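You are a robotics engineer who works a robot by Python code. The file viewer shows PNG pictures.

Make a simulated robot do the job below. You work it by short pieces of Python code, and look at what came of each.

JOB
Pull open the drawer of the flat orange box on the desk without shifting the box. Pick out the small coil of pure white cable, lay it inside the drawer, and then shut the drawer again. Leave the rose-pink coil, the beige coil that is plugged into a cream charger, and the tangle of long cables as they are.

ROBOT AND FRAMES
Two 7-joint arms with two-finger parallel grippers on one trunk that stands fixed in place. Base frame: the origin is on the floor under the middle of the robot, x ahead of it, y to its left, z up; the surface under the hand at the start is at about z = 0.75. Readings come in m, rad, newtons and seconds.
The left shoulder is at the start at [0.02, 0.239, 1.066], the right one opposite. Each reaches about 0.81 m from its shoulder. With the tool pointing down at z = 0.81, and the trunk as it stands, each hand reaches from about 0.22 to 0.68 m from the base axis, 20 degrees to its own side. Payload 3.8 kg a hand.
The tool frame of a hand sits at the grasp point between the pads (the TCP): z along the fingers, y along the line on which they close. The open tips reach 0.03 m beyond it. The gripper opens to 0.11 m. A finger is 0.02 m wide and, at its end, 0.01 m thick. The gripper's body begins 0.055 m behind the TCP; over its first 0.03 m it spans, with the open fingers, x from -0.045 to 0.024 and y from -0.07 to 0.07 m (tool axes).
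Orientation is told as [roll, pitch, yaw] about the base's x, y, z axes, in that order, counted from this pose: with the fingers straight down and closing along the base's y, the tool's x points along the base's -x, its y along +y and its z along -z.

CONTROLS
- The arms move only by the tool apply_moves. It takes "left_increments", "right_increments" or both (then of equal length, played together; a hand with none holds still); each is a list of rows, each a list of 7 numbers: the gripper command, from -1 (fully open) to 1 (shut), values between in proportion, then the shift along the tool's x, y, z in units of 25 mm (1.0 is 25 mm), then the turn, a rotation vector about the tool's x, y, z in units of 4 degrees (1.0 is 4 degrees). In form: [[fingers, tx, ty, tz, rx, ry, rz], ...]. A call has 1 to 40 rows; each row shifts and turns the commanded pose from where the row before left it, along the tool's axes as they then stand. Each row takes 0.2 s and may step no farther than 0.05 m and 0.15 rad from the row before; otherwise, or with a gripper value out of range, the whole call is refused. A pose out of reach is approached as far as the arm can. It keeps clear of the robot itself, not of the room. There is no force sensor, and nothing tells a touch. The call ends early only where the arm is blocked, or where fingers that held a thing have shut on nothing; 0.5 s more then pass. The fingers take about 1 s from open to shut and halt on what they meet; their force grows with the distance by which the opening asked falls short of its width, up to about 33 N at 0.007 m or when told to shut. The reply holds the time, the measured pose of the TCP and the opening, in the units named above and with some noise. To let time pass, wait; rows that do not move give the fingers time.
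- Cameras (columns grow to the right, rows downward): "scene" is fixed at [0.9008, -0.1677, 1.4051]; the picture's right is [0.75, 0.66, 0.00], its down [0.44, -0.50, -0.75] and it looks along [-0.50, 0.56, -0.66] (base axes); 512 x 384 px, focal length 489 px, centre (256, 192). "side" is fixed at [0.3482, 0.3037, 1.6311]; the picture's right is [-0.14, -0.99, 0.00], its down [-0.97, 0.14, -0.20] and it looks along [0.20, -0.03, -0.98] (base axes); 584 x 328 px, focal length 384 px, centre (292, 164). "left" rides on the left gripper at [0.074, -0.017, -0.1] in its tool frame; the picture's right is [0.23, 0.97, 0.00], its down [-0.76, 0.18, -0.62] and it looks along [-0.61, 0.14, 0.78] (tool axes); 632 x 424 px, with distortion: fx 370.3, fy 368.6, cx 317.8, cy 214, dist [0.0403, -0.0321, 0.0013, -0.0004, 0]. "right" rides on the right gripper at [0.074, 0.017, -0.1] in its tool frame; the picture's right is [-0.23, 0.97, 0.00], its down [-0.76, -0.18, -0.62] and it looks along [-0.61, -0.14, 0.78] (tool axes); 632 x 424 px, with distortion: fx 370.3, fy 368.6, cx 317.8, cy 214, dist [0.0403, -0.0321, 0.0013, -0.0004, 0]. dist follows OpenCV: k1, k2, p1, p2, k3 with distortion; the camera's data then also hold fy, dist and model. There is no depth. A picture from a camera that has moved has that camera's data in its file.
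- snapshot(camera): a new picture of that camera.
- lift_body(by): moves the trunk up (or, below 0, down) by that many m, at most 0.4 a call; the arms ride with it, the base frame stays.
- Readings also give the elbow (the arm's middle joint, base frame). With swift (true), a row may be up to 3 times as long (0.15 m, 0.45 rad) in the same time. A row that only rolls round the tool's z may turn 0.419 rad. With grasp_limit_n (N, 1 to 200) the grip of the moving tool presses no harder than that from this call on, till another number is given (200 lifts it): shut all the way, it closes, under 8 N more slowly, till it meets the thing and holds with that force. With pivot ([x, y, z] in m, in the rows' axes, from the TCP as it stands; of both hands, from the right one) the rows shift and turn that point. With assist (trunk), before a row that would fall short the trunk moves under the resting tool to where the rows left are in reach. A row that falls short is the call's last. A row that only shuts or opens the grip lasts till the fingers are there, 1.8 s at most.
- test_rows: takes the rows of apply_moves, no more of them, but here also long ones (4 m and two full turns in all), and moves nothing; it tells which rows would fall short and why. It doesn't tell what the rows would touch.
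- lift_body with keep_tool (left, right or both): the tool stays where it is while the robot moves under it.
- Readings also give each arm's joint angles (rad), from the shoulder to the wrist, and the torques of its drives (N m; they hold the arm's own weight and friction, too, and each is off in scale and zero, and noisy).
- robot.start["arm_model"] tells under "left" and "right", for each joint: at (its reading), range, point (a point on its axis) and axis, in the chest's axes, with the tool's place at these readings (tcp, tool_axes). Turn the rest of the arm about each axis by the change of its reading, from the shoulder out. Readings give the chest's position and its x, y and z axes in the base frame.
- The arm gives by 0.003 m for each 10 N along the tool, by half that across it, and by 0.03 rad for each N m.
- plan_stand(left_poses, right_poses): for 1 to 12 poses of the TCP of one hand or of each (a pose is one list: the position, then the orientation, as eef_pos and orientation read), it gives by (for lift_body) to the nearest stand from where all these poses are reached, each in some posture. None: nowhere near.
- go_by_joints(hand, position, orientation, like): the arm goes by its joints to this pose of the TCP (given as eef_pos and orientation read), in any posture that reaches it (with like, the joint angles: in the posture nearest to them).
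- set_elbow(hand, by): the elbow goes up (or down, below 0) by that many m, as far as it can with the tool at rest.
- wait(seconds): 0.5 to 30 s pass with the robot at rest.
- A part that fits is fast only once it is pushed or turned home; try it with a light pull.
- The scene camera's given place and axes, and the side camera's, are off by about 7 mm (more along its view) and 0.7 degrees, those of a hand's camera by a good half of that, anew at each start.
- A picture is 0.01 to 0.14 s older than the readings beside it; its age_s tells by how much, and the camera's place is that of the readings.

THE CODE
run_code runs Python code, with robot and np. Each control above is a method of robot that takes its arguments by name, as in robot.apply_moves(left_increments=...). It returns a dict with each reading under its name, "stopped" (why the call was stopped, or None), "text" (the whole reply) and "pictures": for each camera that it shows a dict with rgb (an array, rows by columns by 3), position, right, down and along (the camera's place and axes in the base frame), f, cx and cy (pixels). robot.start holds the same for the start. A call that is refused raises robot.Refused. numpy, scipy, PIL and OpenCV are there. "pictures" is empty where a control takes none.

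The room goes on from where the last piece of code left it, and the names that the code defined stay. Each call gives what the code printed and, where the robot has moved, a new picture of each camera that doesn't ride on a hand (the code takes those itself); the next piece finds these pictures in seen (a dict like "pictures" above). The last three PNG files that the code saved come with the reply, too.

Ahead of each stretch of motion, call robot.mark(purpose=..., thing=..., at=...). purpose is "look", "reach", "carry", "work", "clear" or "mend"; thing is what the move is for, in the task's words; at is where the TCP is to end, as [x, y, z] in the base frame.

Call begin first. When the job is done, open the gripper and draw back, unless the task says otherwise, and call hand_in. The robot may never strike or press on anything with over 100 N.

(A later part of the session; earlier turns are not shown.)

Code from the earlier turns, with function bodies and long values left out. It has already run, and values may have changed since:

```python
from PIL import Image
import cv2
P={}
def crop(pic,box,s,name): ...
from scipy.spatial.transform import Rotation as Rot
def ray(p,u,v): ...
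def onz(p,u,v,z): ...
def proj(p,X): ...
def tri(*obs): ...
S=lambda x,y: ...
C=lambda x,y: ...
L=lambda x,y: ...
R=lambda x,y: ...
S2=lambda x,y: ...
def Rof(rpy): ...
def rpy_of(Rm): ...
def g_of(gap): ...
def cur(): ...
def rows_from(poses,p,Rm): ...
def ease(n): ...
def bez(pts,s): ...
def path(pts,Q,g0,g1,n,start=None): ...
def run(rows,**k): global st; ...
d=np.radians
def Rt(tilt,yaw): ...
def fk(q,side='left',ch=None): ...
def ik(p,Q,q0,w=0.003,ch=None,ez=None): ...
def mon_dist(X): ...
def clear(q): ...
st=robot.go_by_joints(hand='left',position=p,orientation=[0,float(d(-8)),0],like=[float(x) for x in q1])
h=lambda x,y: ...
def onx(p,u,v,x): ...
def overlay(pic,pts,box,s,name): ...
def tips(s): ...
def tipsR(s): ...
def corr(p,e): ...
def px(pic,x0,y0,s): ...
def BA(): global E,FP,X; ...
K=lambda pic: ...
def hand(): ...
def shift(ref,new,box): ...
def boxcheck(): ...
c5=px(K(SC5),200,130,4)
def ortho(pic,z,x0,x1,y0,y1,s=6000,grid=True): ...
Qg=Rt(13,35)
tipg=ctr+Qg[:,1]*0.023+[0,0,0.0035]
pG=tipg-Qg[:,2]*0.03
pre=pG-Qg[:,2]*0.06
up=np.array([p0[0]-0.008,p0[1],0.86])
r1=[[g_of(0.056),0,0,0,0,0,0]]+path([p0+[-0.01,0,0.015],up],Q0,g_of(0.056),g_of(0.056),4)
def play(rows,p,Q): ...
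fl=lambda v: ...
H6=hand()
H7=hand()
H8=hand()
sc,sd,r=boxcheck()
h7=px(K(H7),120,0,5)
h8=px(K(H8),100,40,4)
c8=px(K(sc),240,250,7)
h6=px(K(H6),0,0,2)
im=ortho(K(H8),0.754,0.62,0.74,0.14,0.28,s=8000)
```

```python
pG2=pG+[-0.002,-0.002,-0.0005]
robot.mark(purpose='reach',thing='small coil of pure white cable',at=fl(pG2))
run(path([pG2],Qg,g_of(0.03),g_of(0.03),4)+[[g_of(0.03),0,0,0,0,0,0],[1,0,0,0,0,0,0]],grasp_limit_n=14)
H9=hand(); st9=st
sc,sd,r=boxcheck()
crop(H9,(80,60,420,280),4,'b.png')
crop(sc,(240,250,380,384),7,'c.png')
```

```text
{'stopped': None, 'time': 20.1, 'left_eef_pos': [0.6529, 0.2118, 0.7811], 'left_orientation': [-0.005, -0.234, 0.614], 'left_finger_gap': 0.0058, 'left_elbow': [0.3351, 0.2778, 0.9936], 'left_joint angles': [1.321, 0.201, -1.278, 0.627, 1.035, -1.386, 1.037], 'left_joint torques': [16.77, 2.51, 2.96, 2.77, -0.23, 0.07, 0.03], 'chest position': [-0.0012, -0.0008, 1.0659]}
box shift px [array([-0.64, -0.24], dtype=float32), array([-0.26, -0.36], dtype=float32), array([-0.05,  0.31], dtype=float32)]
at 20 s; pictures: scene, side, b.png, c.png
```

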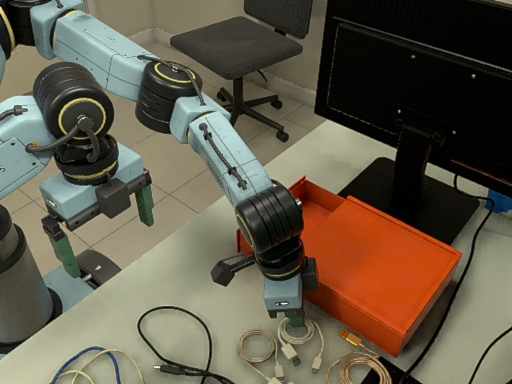

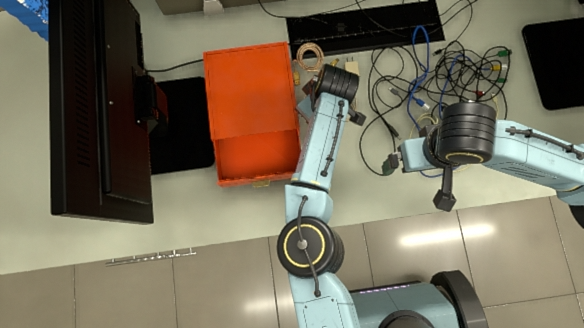

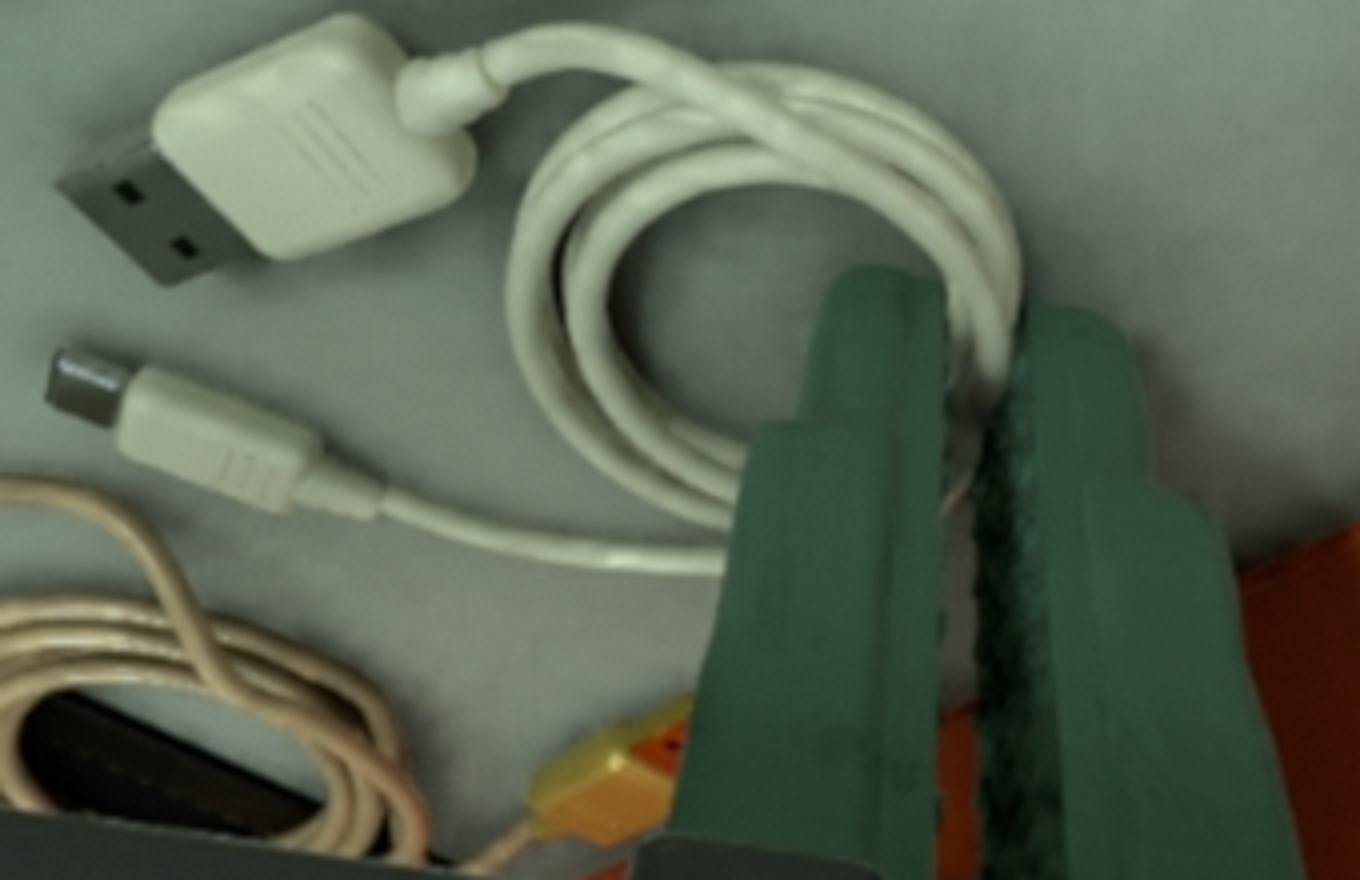

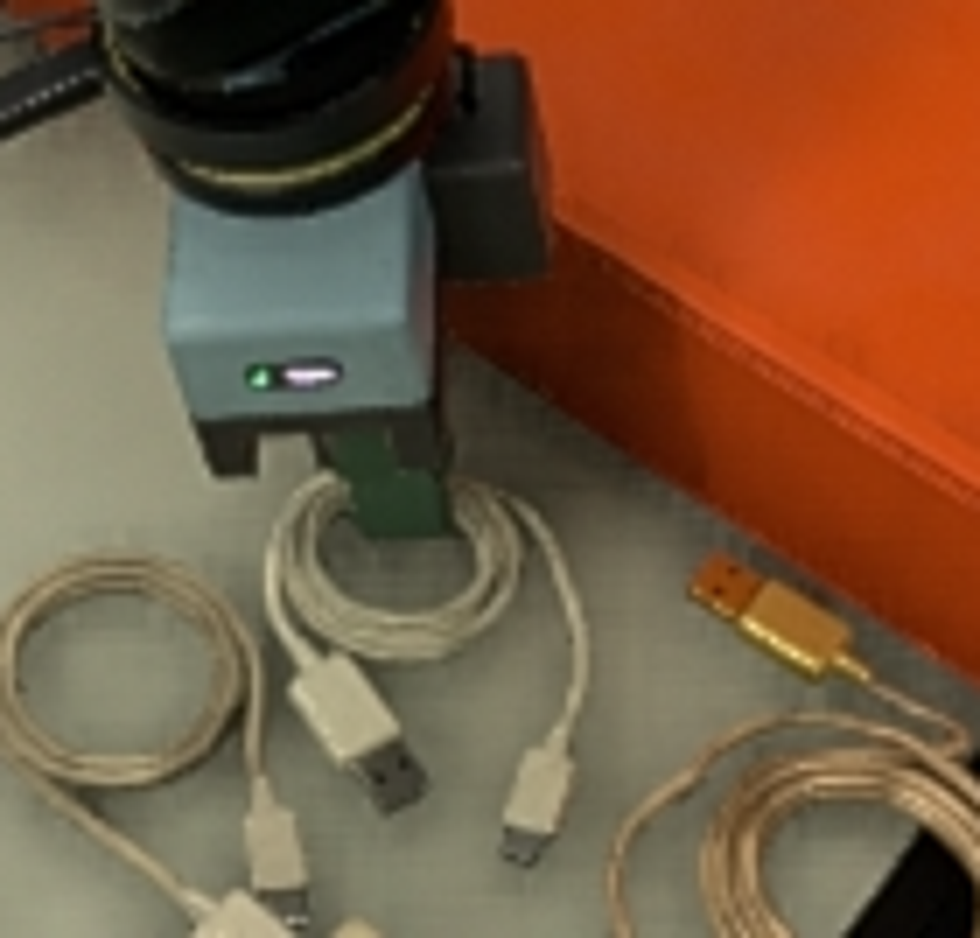

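```python
robot.mark(purpose='carry',thing='small coil of pure white cable',at=[0.535,0.375,0.793])
rows=path([cur()[0]+[-0.002,-0.002,0.05],[0.632,0.208,0.89]],Qg,1,1,8)
print(robot.test_rows(left_increments=rows)['text'])
run(rows)
H10=hand(); st10=st
sc,sd,r=boxcheck()
crop(H10,(0,0,632,424),2,'b.png')
crop(sc,(220,220,380,384),6,'c.png')
```

```text
every row is in reach
{'stopped': None, 'time': 22.1, 'left_eef_pos': [0.6332, 0.2077, 0.8913], 'left_orientation': [0.004, -0.224, 0.612], 'left_finger_gap': 0.0058, 'left_elbow': [0.3366, 0.3159, 1.0401], 'left_joint angles': [1.456, 0.325, -1.258, 0.918, 1.107, -1.632, 1.148], 'left_joint torques': [16.36, 1.84, 4.24, 1.96, -0.19, 0.16, -0.07], 'chest position': [-0.0, -0.0, 1.0673]}
box shift px [array([-0.64, -0.23], dtype=float32), array([-0.25, -0.35], dtype=float32), array([-0.07,  0.28], dtype=float32)]
at 23 s; pictures: scene, side, b.png, c.png
```

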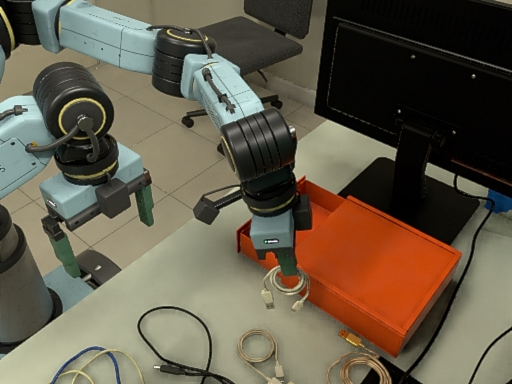

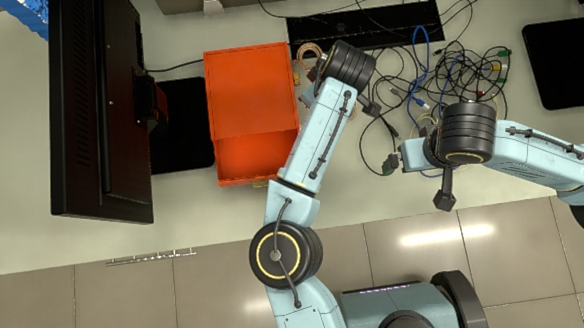

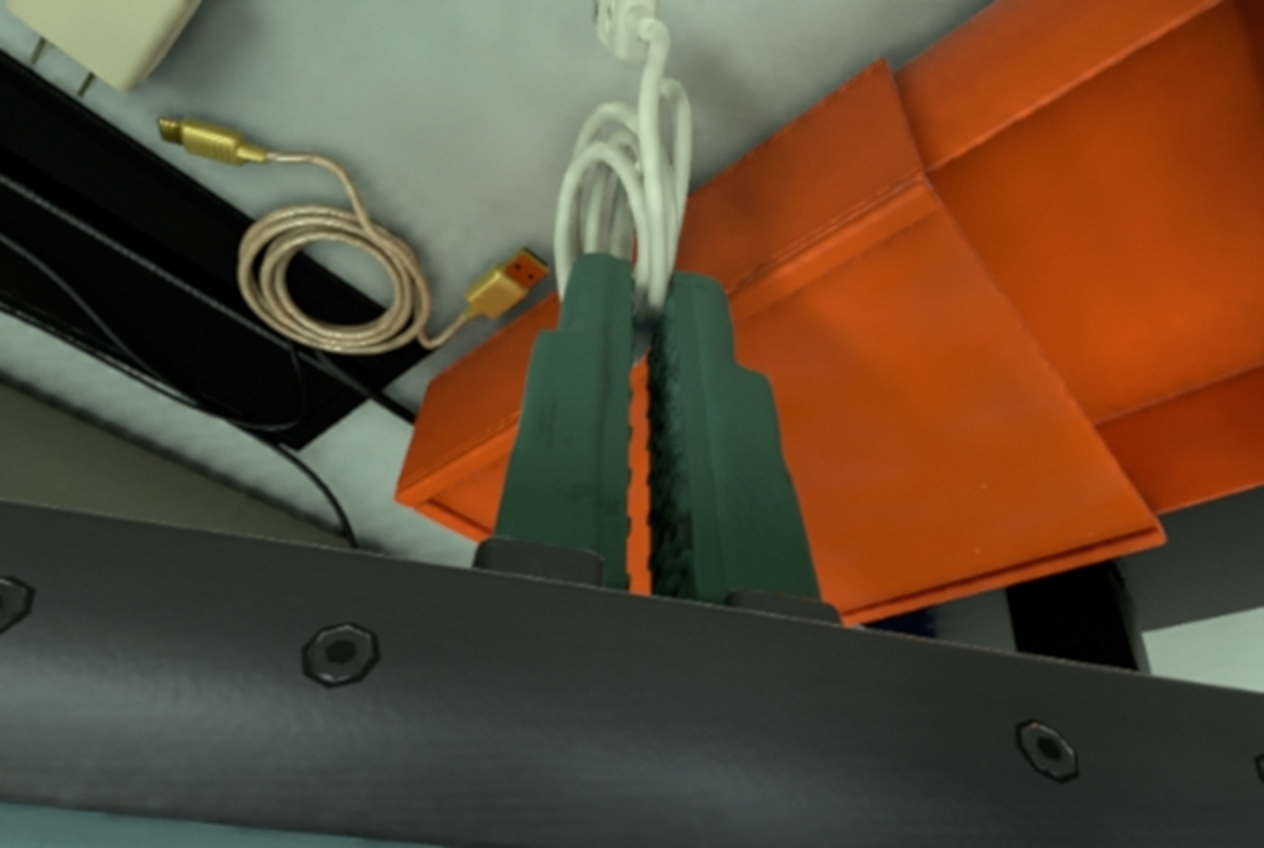

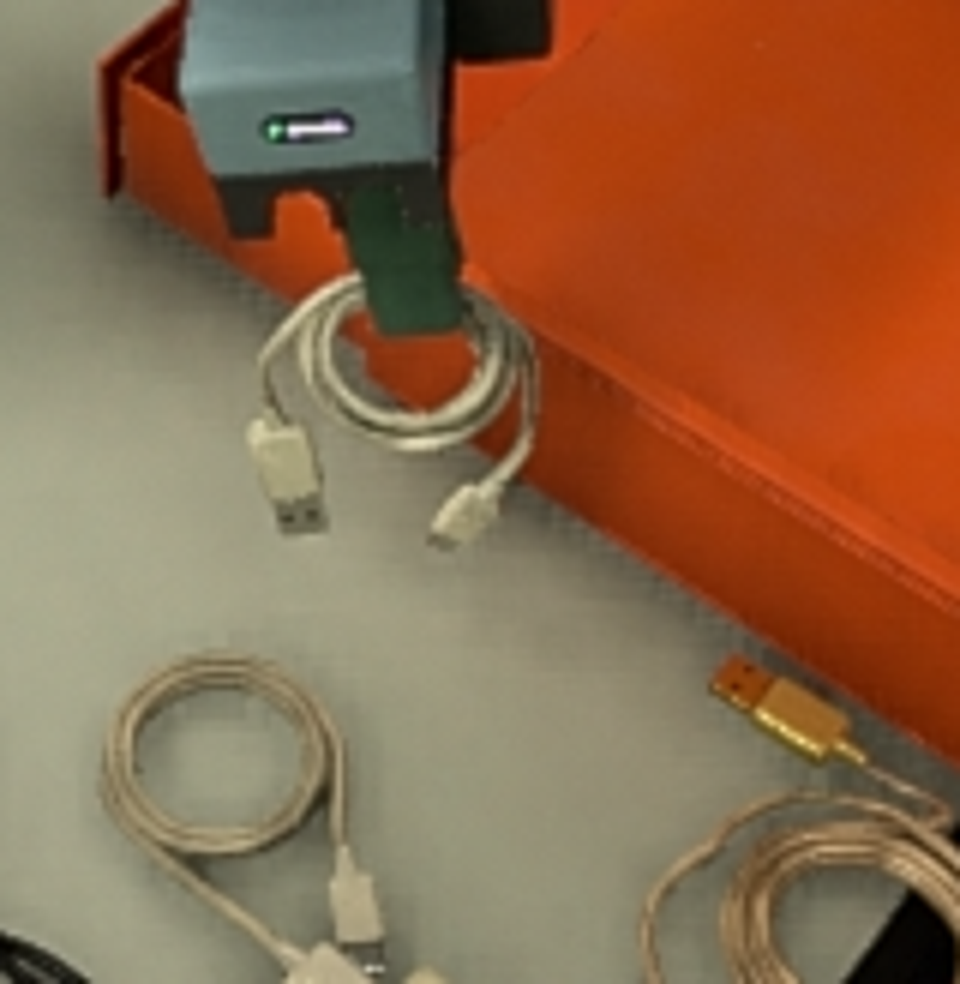

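```python
c10=px(K(sc),220,220,6);h10=px(K(H10),0,0,2)
p,Q=cur()
def onpl(ob,p,n):
    o,dd=ray(*ob);return o+dd*((p-o)@n)/(dd@n)
tip=p+Q[:,2]*.03
Yw=Rot.from_euler('z',d(35)).as_matrix()
for n,uv in dict(Atip=(302,535),Aneck=(272,410),Aedge=(245,435),Ctip=(440,548),right=(540,380),bottom=(410,452),tip=(420,335)).items():
    Y=onpl(c10(*uv),p,Q[:,1]);print(n,Y,Yw.T@(Y-tip),proj(K(H10),Y)*2)
Y=tri(c10(272,410),h10(652,32));print(Y,Yw.T@(Y[0]-tip))
# drawer floor edge on the left wall, seen from H10 and the scene camera
for yy in (0.441,0.443,0.445):
    print(yy,[onpl(h10(*uv),np.array([0,yy,0]),np.array([0,1,0])) for uv in[(1097,425),(1262,366),(1158,515),(1262,485)]],[onpl(c5(*uv),np.array([0,yy,0]),np.array([0,1,0])) for uv in[(420,280),(522,327),(424,203)]])
```

```text
Atip [0.6167 0.1967 0.7604] [-0.0264  0.0003 -0.1017] [682.1403 -50.9044]
Aneck [0.6099 0.1917 0.8116] [-0.035   0.0001 -0.0504] [689.9223   0.8896]
Aedge [0.6044 0.1879 0.8007] [-0.0416  0.0002 -0.0614] [699.8615 -58.1607]
Ctip [0.6461 0.2174 0.7595] [ 0.0094  0.0004 -0.1025] [648.0611  87.3155]
right [0.663  0.229  0.8314] [ 0.0299  0.0002 -0.0307] [615.7567 311.2487]
bottom [0.6383 0.2118 0.799 ] [-0.0001  0.0002 -0.0631] [650.1695 130.3417]
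tip [0.6387 0.2118 0.845 ] [ 0.0002  0.0001 -0.0171] [640.2857 251.4831]
(array([0.6153, 0.1865, 0.8225]), [0.0013, 0.0013]) [-0.0335 -0.0073 -0.0396]
0.441 [array([0.598 , 0.441 , 0.7654]), array([0.5419, 0.441 , 0.7655]), array([0.5917, 0.441 , 0.8112]), array([0.5599, 0.441 , 0.8111])] [array([0.505 , 0.441 , 0.7569]), array([0.5644, 0.441 , 0.7617]), array([0.5033, 0.441 , 0.8051])]
0.443 [array([0.5982, 0.443 , 0.764 ]), array([0.5417, 0.443 , 0.7642]), array([0.5919, 0.443 , 0.8101]), array([0.5598, 0.443 , 0.8101])] [array([0.5037, 0.443 , 0.7547]), array([0.5633, 0.443 , 0.7596]), array([0.502 , 0.443 , 0.8031])]
0.445 [array([0.5984, 0.445 , 0.7627]), array([0.5415, 0.445 , 0.7628]), array([0.592 , 0.445 , 0.8091]), array([0.5598, 0.445 , 0.809 ])] [array([0.5025, 0.445 , 0.7526]), array([0.5622, 0.445 , 0.7575]), array([0.5008, 0.445 , 0.8011])]
at 23 s; pictures: none, as the robot has not moved
```

```python
Qp=Rt(13,0)
above=np.array([0.5525,0.325,0.895])-Qp[:,2]*.03
rows=path([[0.62,0.205,0.975],[0.555,0.24,0.985],[0.546,0.32,0.97],above],Qp,1,1,12)
for p,Q in play(rows,*cur()): print(p+Q[:,2]*.03)
t=robot.test_rows(left_increments=rows)['text'];print(t)
assert 'every row' in t
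run(rows)
H11=hand(); st11=st
sc,sd,r=boxcheck()
crop(H11,(0,0,632,424),2,'b.png')
crop(sc,(210,130,380,300),6,'c.png')
```

```text
[0.6375 0.2114 0.8685]
[0.6333 0.2118 0.8845]
[0.6247 0.215  0.9043]
[0.6114 0.223  0.9223]
[0.5954 0.2372 0.9347]
[0.5797 0.2566 0.9399]
[0.567  0.2784 0.9379]
[0.5588 0.2984 0.9302]
[0.5545 0.3133 0.9191]
[0.5529 0.3216 0.9076]
[0.5525 0.3245 0.8985]
[0.5525 0.325  0.895 ]
every row is in reach
{'stopped': None, 'time': 25.2, 'left_eef_pos': [0.5457, 0.3247, 0.9237], 'left_orientation': [0.002, -0.226, -0.003], 'left_finger_gap': 0.0058, 'left_elbow': [0.2505, 0.4633, 1.0376], 'left_joint angles': [1.4, 0.86, -1.173, 1.508, 1.309, -1.642, 0.583], 'left_joint torques': [13.11, 3.6, 5.61, 1.57, -0.05, 0.24, 0.01], 'chest position': [0.0013, 0.0002, 1.065]}
box shift px [array([-0.66, -0.24], dtype=float32), array([-0.26, -0.36], dtype=float32), array([-0.03,  0.29], dtype=float32)]
at 26 s; pictures: scene, side, b.png, c.png
```

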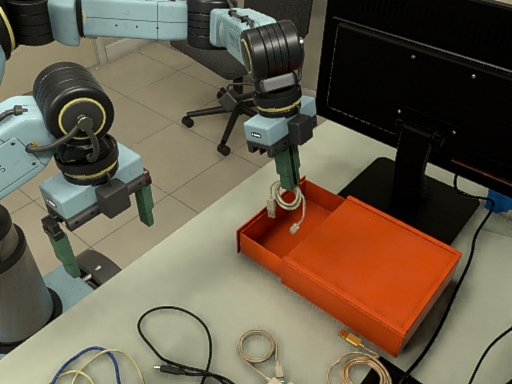

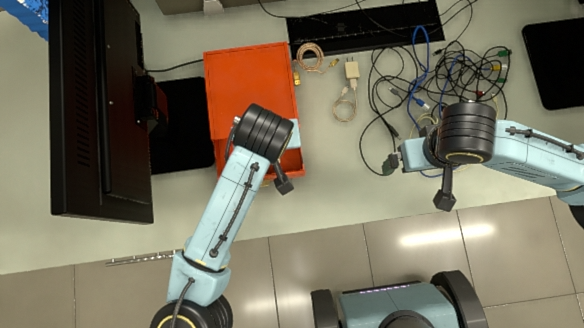

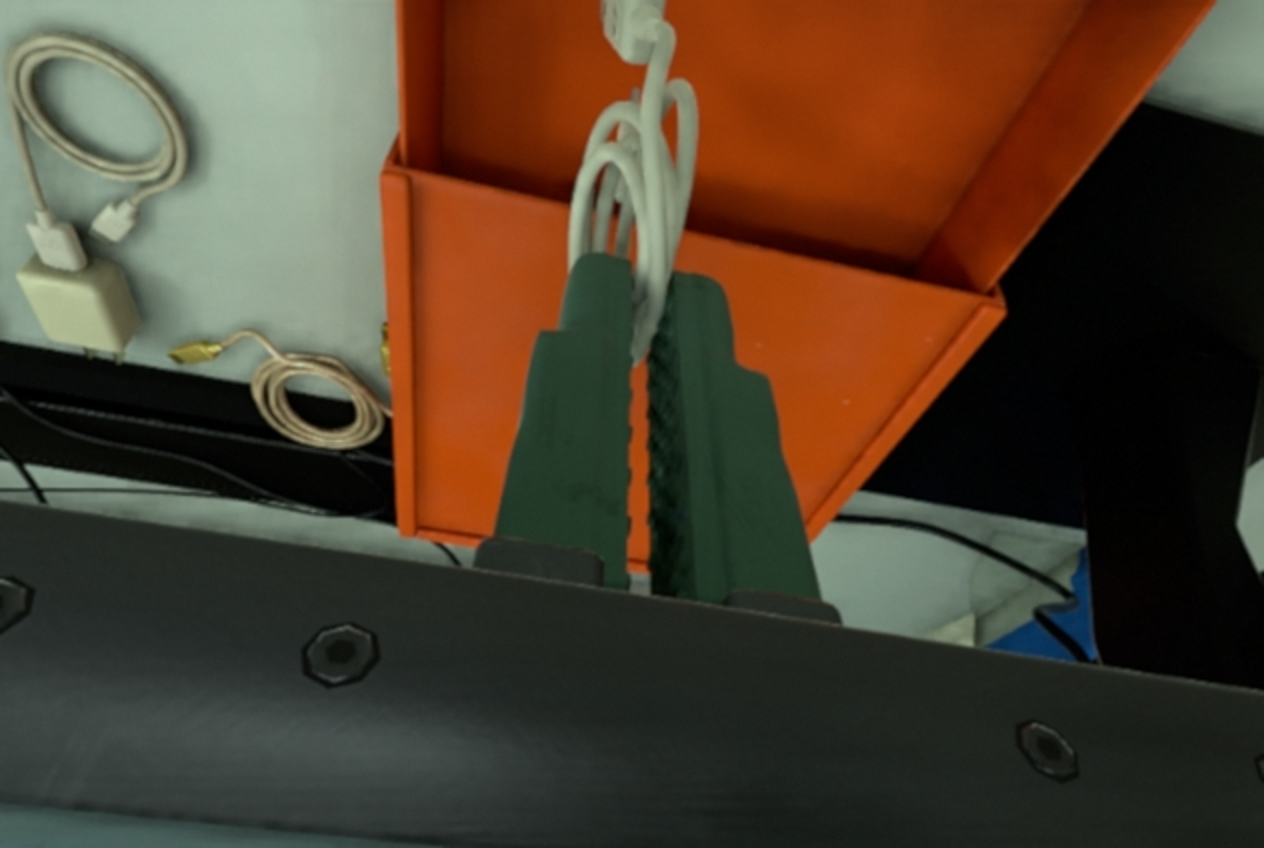

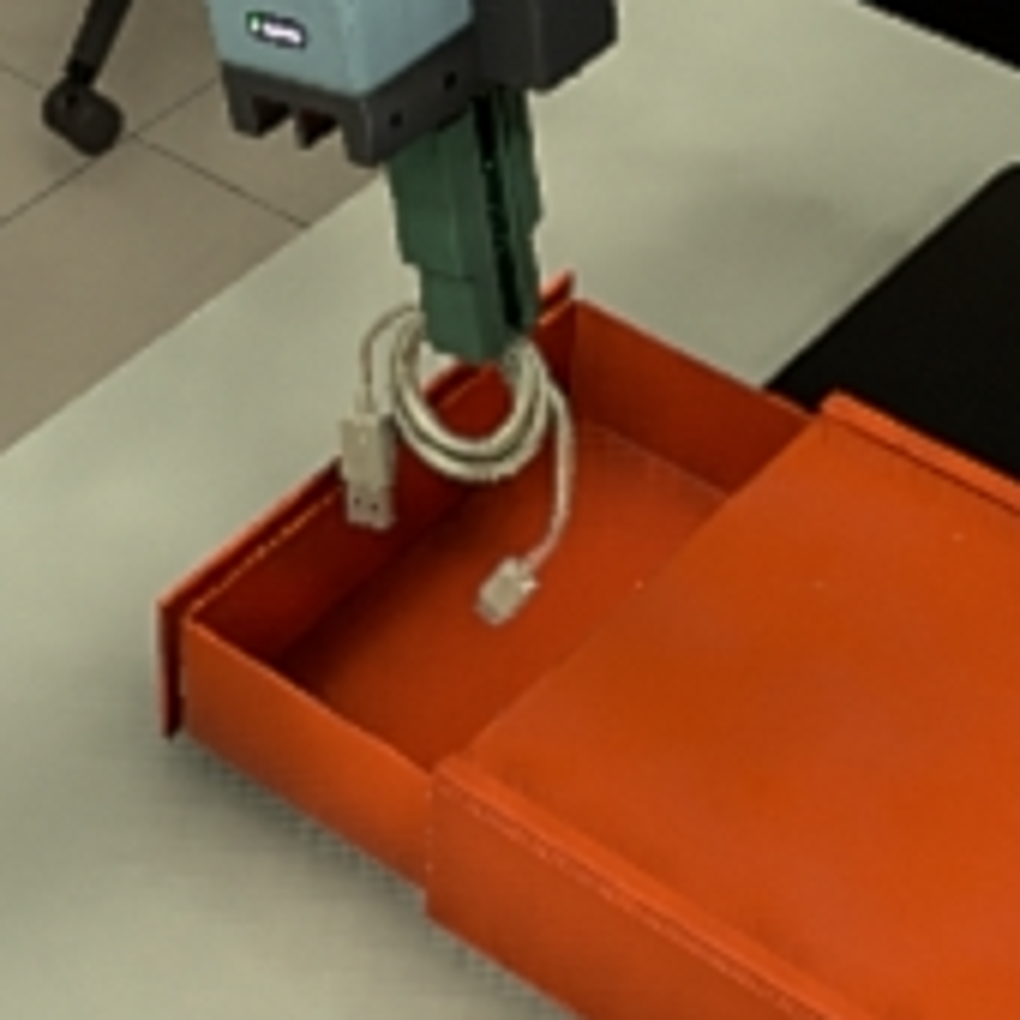

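```python
c11=px(K(sc),210,130,6);h11=px(K(H11),0,0,2)
print('Aneck',tri(c11(366,392),h11(660,30)),'Ctip',tri(c11(487,617),h11(636,92)))
print('Atip',onpl(c11(370,528),np.array([0,.316,0]),np.array([0,1,0])),onpl(c11(340,470),np.array([0,.316,0]),np.array([0,1,0])), 'right',onpl(c11(575,450),np.array([0,.32,0]),np.array([0,1,0])))
for z in (0.755,0.76,0.765):
    print(z,'L',onz(*h11(915,268),z),onz(*h11(1088,3),z),onz(*h10(1262,366),z),onz(*c11(730,497),z),'R',onz(*h11(441,165),z),onz(*h11(444,5),z),onz(*h6(288,268),z))
print('top L',onz(*h11(987,290),.806),onz(*h11(1212,2),.806),'top R',onz(*h11(402,165),.806),onz(*h11(400,2),.806))
```

```text
Aneck (array([0.5168, 0.3185, 0.8583]), [0.0006, 0.0006]) Ctip (array([0.5608, 0.3208, 0.7963]), [0.0003, 0.0003])
Atip [0.5209 0.316  0.8098] [0.5094 0.316  0.8256] right [0.5852 0.32   0.8761]
0.755 L [0.6256 0.4491 0.755 ] [0.523  0.4479 0.755 ] [0.5404 0.4565 0.755 ] [0.5643 0.4463 0.755 ] R [0.6269 0.2596 0.755 ] [0.57   0.2598 0.755 ] [0.5475 0.2574 0.755 ]
0.76 L [0.6221 0.4463 0.76  ] [0.5216 0.4451 0.76  ] [0.5411 0.4491 0.76  ] [0.5669 0.4416 0.76  ] R [0.6234 0.2606 0.76  ] [0.5677 0.2608 0.76  ] [0.5432 0.2597 0.76  ]
0.765 L [0.6187 0.4434 0.765 ] [0.5203 0.4422 0.765 ] [0.5419 0.4418 0.765 ] [0.5694 0.4368 0.765 ] R [0.6199 0.2616 0.765 ] [0.5654 0.2618 0.765 ] [0.5388 0.2619 0.765 ]
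top L [0.5928 0.4465 0.806 ] [0.502  0.4461 0.806 ] top R [0.5945 0.2587 0.806 ] [0.5485 0.2594 0.806 ]
at 26 s; pictures: none, as the robot has not moved
```

```python
T=lambda y,z:np.array([0.5525,y,z])-Qp[:,2]*.03
robot.mark(purpose='carry',thing='small coil of pure white cable',at=fl(T(0.397,0.769)))
rows=path([T(0.325,0.835),T(0.385,0.825),T(0.397,0.769)],Qp,1,1,12)
t=robot.test_rows(left_increments=rows)['text'];print(t)
q,e,pts=ik(T(0.397,0.79),Qp,np.array(st['left_joint angles']));print('monitor clearance',clear(q))
assert 'every row' in t and clear(q)>0.02
run(rows)
H12=hand(); st12=st
sc,sd,r=boxcheck()
crop(H12,(0,0,632,424),2,'b.png')
crop(sc,(210,130,380,300),6,'c.png')
```

```text
every row is in reach
monitor clearance 0.058418934136421755
{'stopped': None, 'time': 28.4, 'left_eef_pos': [0.5479, 0.3968, 0.7978], 'left_orientation': [0.002, -0.226, -0.003], 'left_finger_gap': 0.0058, 'left_elbow': [0.2188, 0.4843, 0.9957], 'left_joint angles': [1.18, 0.946, -1.223, 1.377, 1.257, -1.342, 0.401], 'left_joint torques': [11.94, 5.25, 5.17, 1.78, -0.13, 0.28, -0.06], 'chest position': [-0.0002, -0.0007, 1.0662]}
box shift px [array([-0.65, -0.27], dtype=float32), array([-0.23, -0.36], dtype=float32), array([-0.01,  0.29], dtype=float32)]
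at 28 s; pictures: scene, side, b.png, c.png
```

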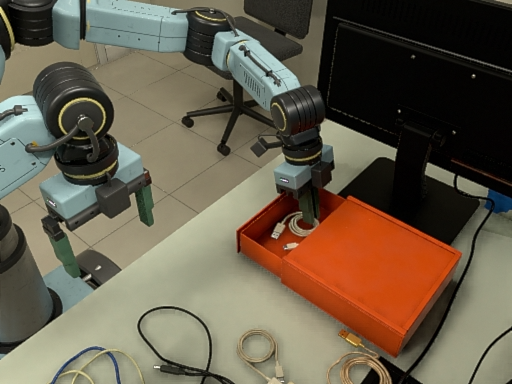

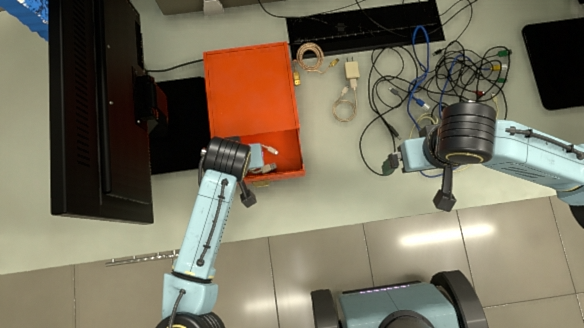

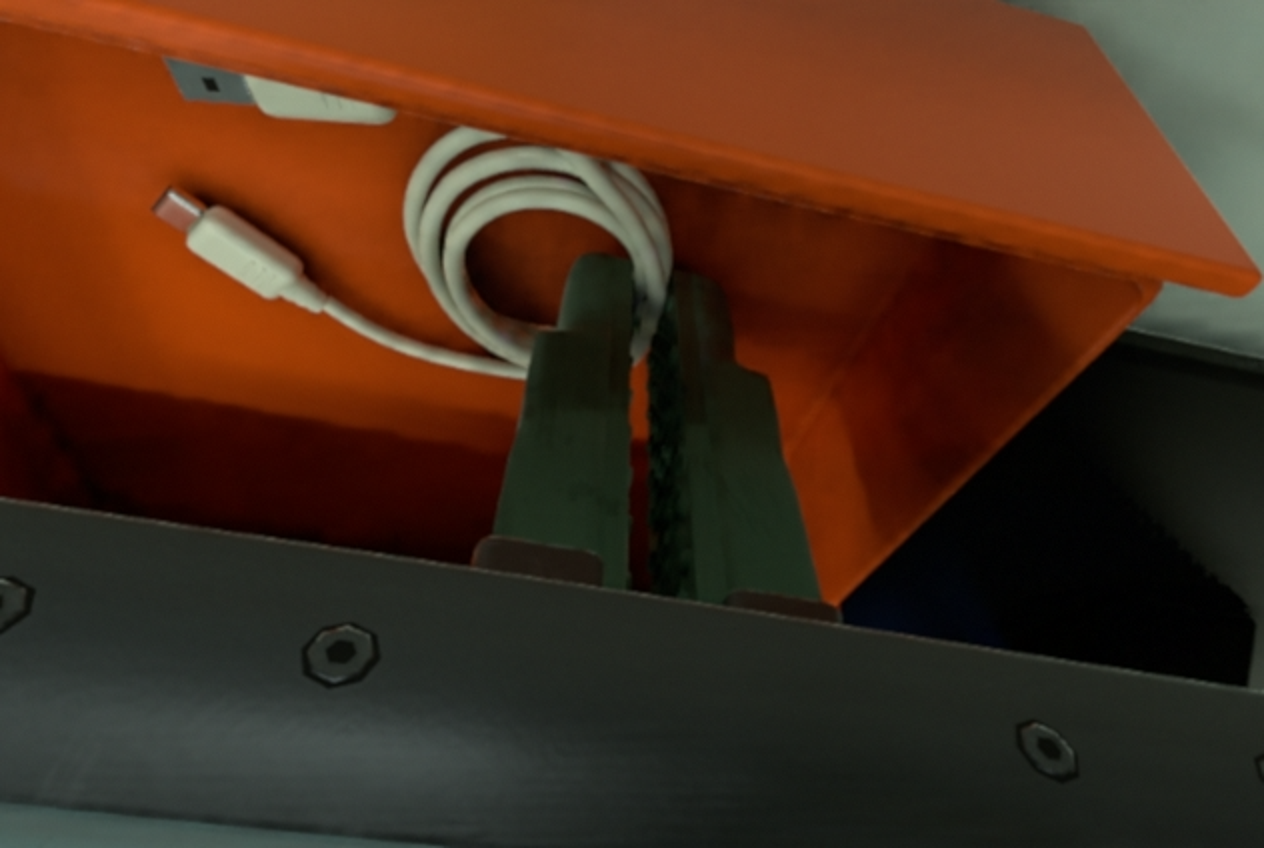

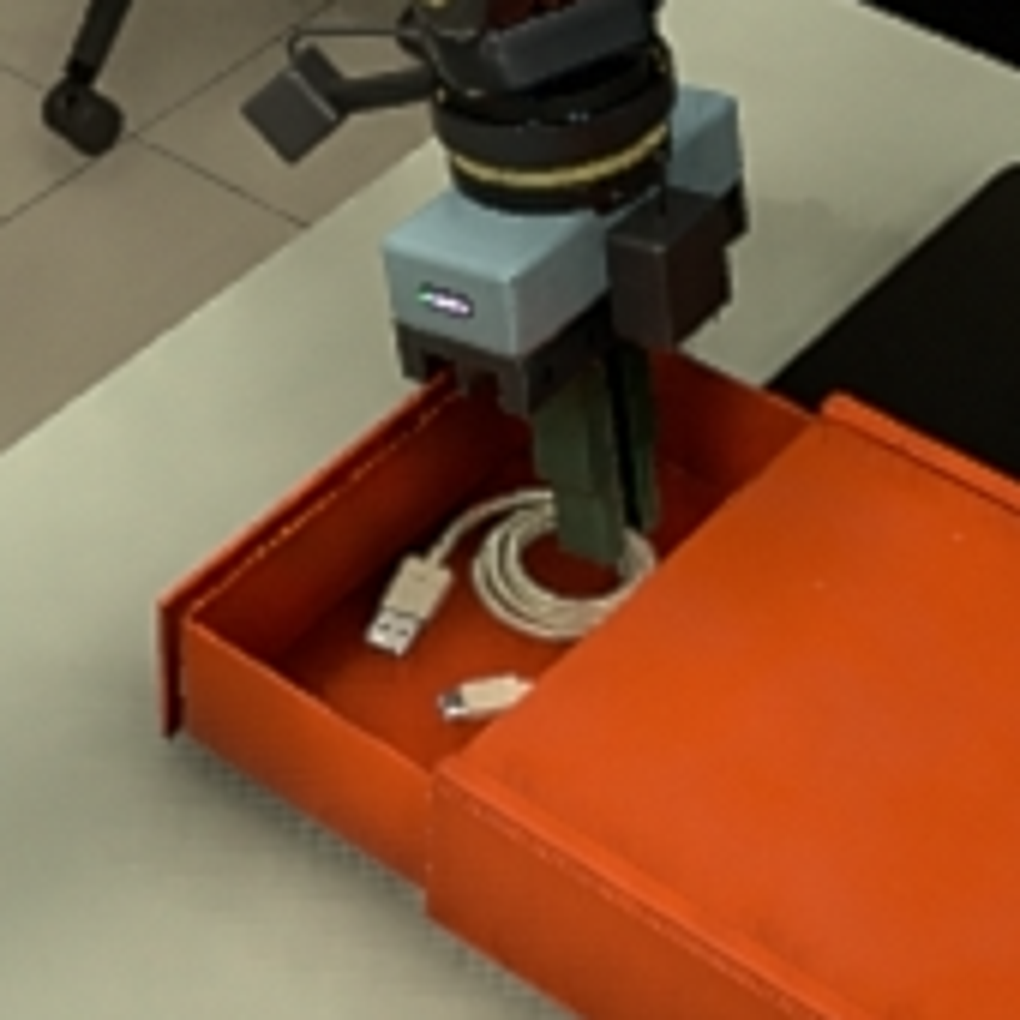

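```python
c12=px(K(sc),210,130,6);h12=px(K(H12),0,0,2)
Y=tri(c12(495,695),h12(243,252));print('plug',Y)
dz=float(np.clip(Y[0][2]+0.004-0.7686,-0.004,0));print(dz)
p,Q=cur()
out=np.array([0.537,0.396,0.868])
robot.mark(purpose='clear',thing='small coil of pure white cable',at=fl(out))
g=g_of(0.024);p1=p+[0,0,dz]
rows=rows_from([(p1,Q,1)],p,Q)+[[g,0,0,0,0,0,0]]*2+path([p1+[0,0,0.035],out],Qp,g,g,5,start=(p1,Q))
run(rows)
H13=hand()
sc,sd,r=boxcheck()
crop(H13,(0,0,632,424),2,'b.png')
crop(sc,(210,130,380,300),6,'c.png')
```

```text
plug (array([0.5635, 0.3222, 0.764 ]), [0.0007, 0.0007])
-0.000596460479723393
{'stopped': None, 'time': 30.8, 'left_eef_pos': [0.5373, 0.3975, 0.8688], 'left_orientation': [0.002, -0.226, -0.003], 'left_finger_gap': 0.0239, 'left_elbow': [0.2118, 0.4938, 1.0195], 'left_joint angles': [1.274, 0.995, -1.168, 1.47, 1.299, -1.499, 0.426], 'left_joint torques': [12.22, 4.18, 5.5, 1.93, -0.08, 0.17, 0.05], 'chest position': [-0.0002, -0.0006, 1.0662]}
box shift px [array([-0.65, -0.25], dtype=float32), array([-0.24, -0.35], dtype=float32), array([-0.03,  0.28], dtype=float32)]
at 31 s; pictures: scene, side, b.png, c.png
```

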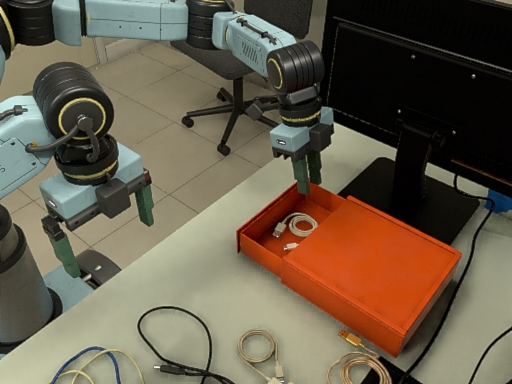

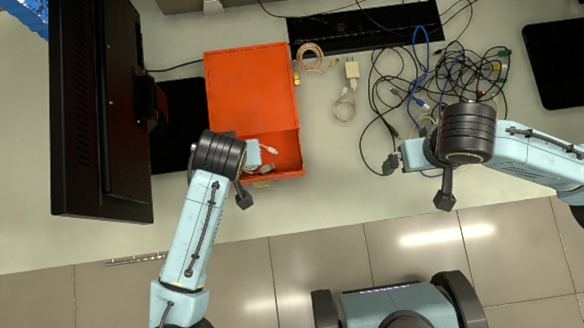

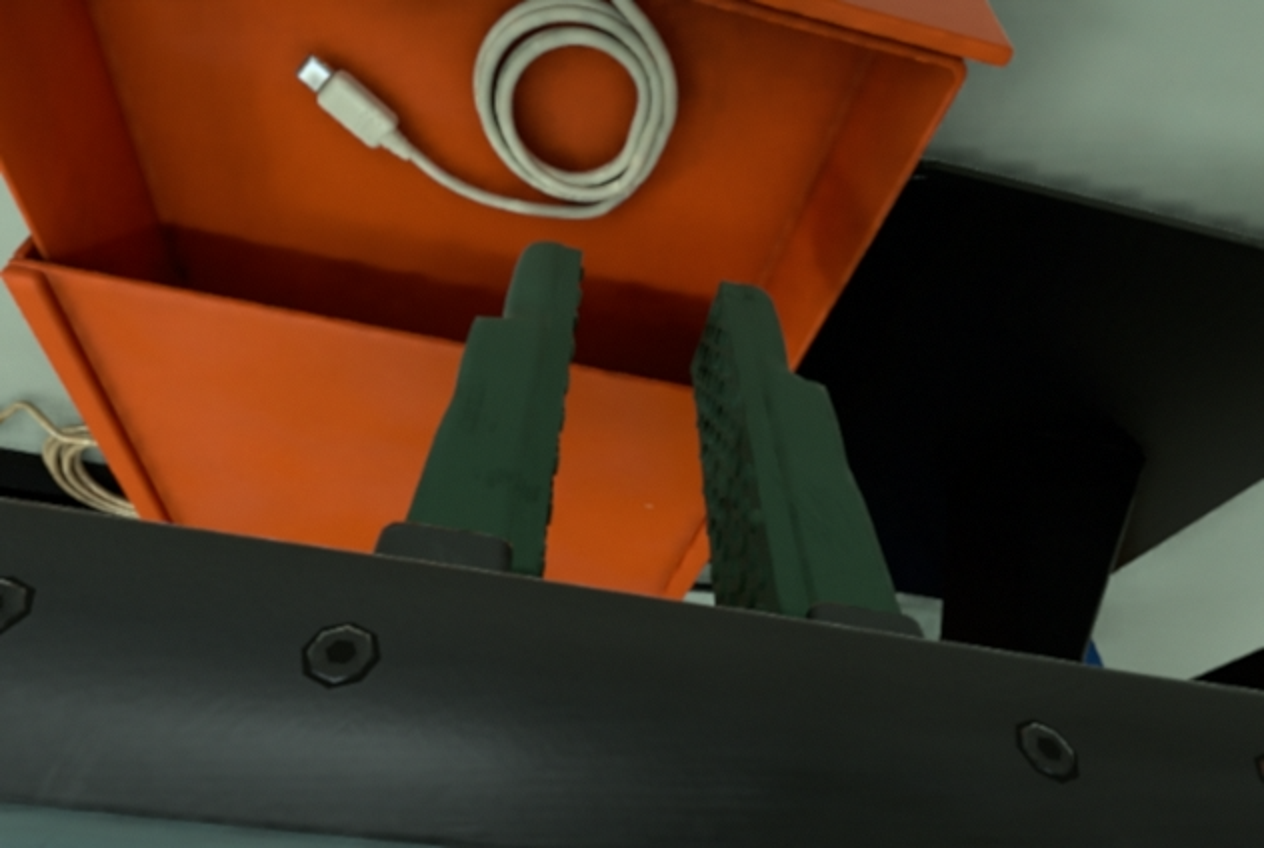

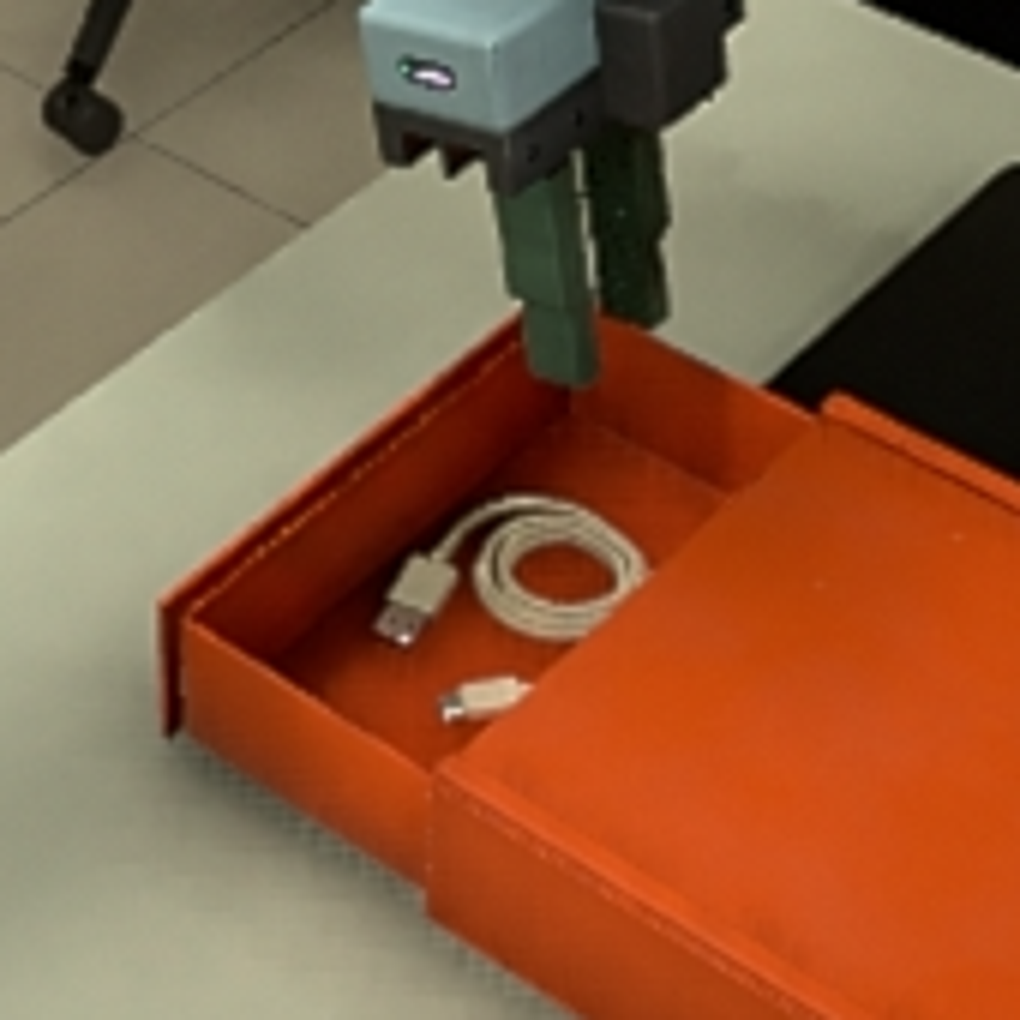

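```python
robot.mark(purpose='reach',thing='drawer of the orange box',at=[0.467,0.355,0.798])
run(path([[0.47,0.37,0.877],[0.443,0.355,0.862],[0.467,0.355,0.798]],Rt(10,0),g_of(0.024),g_of(0.064),9))
assert st['stopped'] is None
robot.mark(purpose='work',thing='drawer of the orange box',at=[0.575,0.355,0.798])
run(path([[0.573,0.355,0.798]],Rt(10,0),g_of(0.064),g_of(0.064),12))
H14=hand();st14=st
sc,sd,r=boxcheck()
crop(H14,(0,0,632,424),2,'b.png')
crop(sc,(240,150,480,384),4,'c.png')
```

```text
{'stopped': None, 'time': 33.0, 'left_eef_pos': [0.4657, 0.3527, 0.7989], 'left_orientation': [-0.007, -0.179, 0.001], 'left_finger_gap': 0.0623, 'left_elbow': [0.1798, 0.5146, 0.9988], 'left_joint angles': [1.115, 1.098, -1.232, 1.789, 1.25, -1.4, 0.67], 'left_joint torques': [9.93, 6.84, 5.65, 2.11, -0.28, 0.28, 0.02], 'chest position': [-0.0002, -0.0007, 1.0663]}
{'stopped': None, 'time': 35.6, 'left_eef_pos': [0.5719, 0.3576, 0.798], 'left_orientation': [-0.001, -0.173, -0.001], 'left_finger_gap': 0.0623, 'left_elbow': [0.2579, 0.4483, 0.9915], 'left_joint angles': [1.236, 0.789, -1.25, 1.23, 1.257, -1.408, 0.41], 'left_joint torques': [14.11, 4.51, 5.19, 2.09, -0.21, 0.35, -0.01], 'chest position': [-0.0002, -0.0007, 1.0657]}
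box shift px [array([-0.51, -0.18], dtype=float32), array([-0.18, -0.31], dtype=float32), array([-0.02,  0.25], dtype=float32)]
at 36 s; pictures: scene, side, b.png, c.png
```

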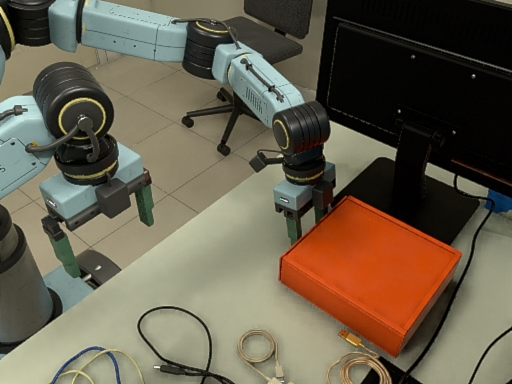

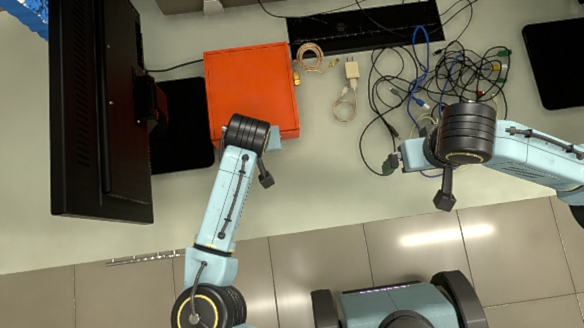

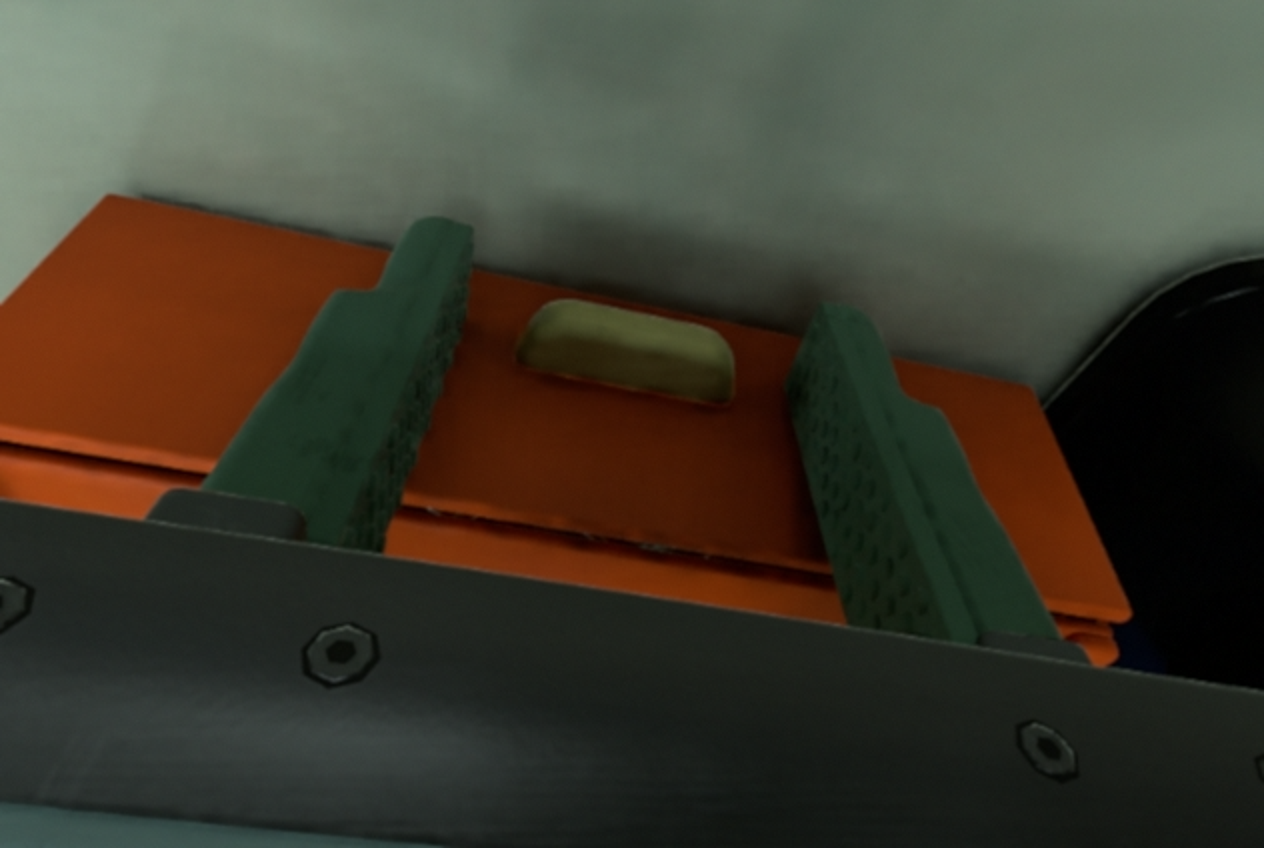

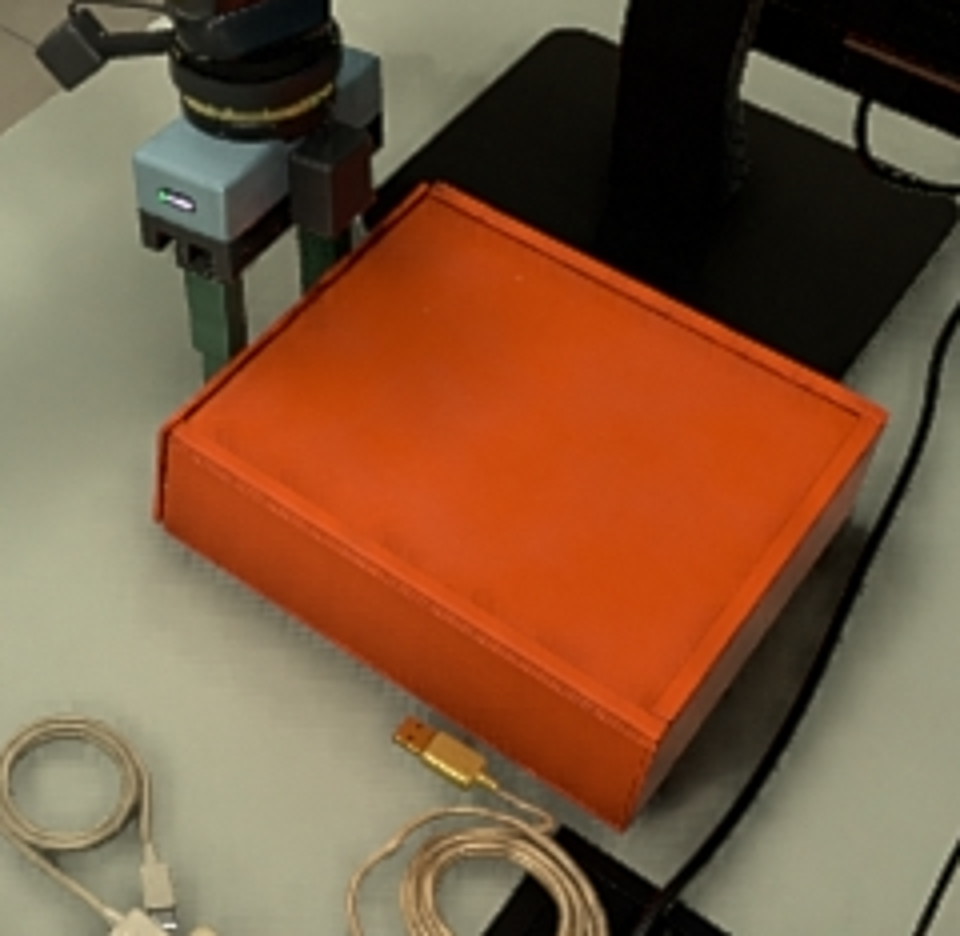

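```python
p,Q=cur()
run(path([p+[0.0038,0,0]],Q,g_of(0.064),g_of(0.064),3))
H15=hand()
sc,sd,r=boxcheck()
print('front corner shift',shift(P['scene'],sc,(272,255,295,290)))
crop(H15,(0,0,632,424),2,'b.png')
Image.fromarray(np.hstack([P['scene']['rgb'][190:300,270:360],sc['rgb'][190:300,270:360]])).resize((1440,880),Image.BICUBIC).save('c.png')
```

```text
{'stopped': None, 'time': 36.5, 'left_eef_pos': [0.5776, 0.354, 0.7947], 'left_orientation': [0.001, -0.173, -0.001], 'left_finger_gap': 0.0623, 'left_elbow': [0.2603, 0.4471, 0.9946], 'left_joint angles': [1.239, 0.777, -1.251, 1.213, 1.253, -1.407, 0.403], 'left_joint torques': [14.33, 3.78, 5.47, 1.41, -0.27, 0.37, -0.01], 'chest position': [-0.0002, -0.0008, 1.0657]}
box shift px [array([ 0.19, -0.1 ], dtype=float32), array([0.43, 0.04], dtype=float32), array([-0.16, -0.08], dtype=float32)]
front corner shift [ 0.25 -0.16]
at 37 s; pictures: scene, side, b.png, c.png
```

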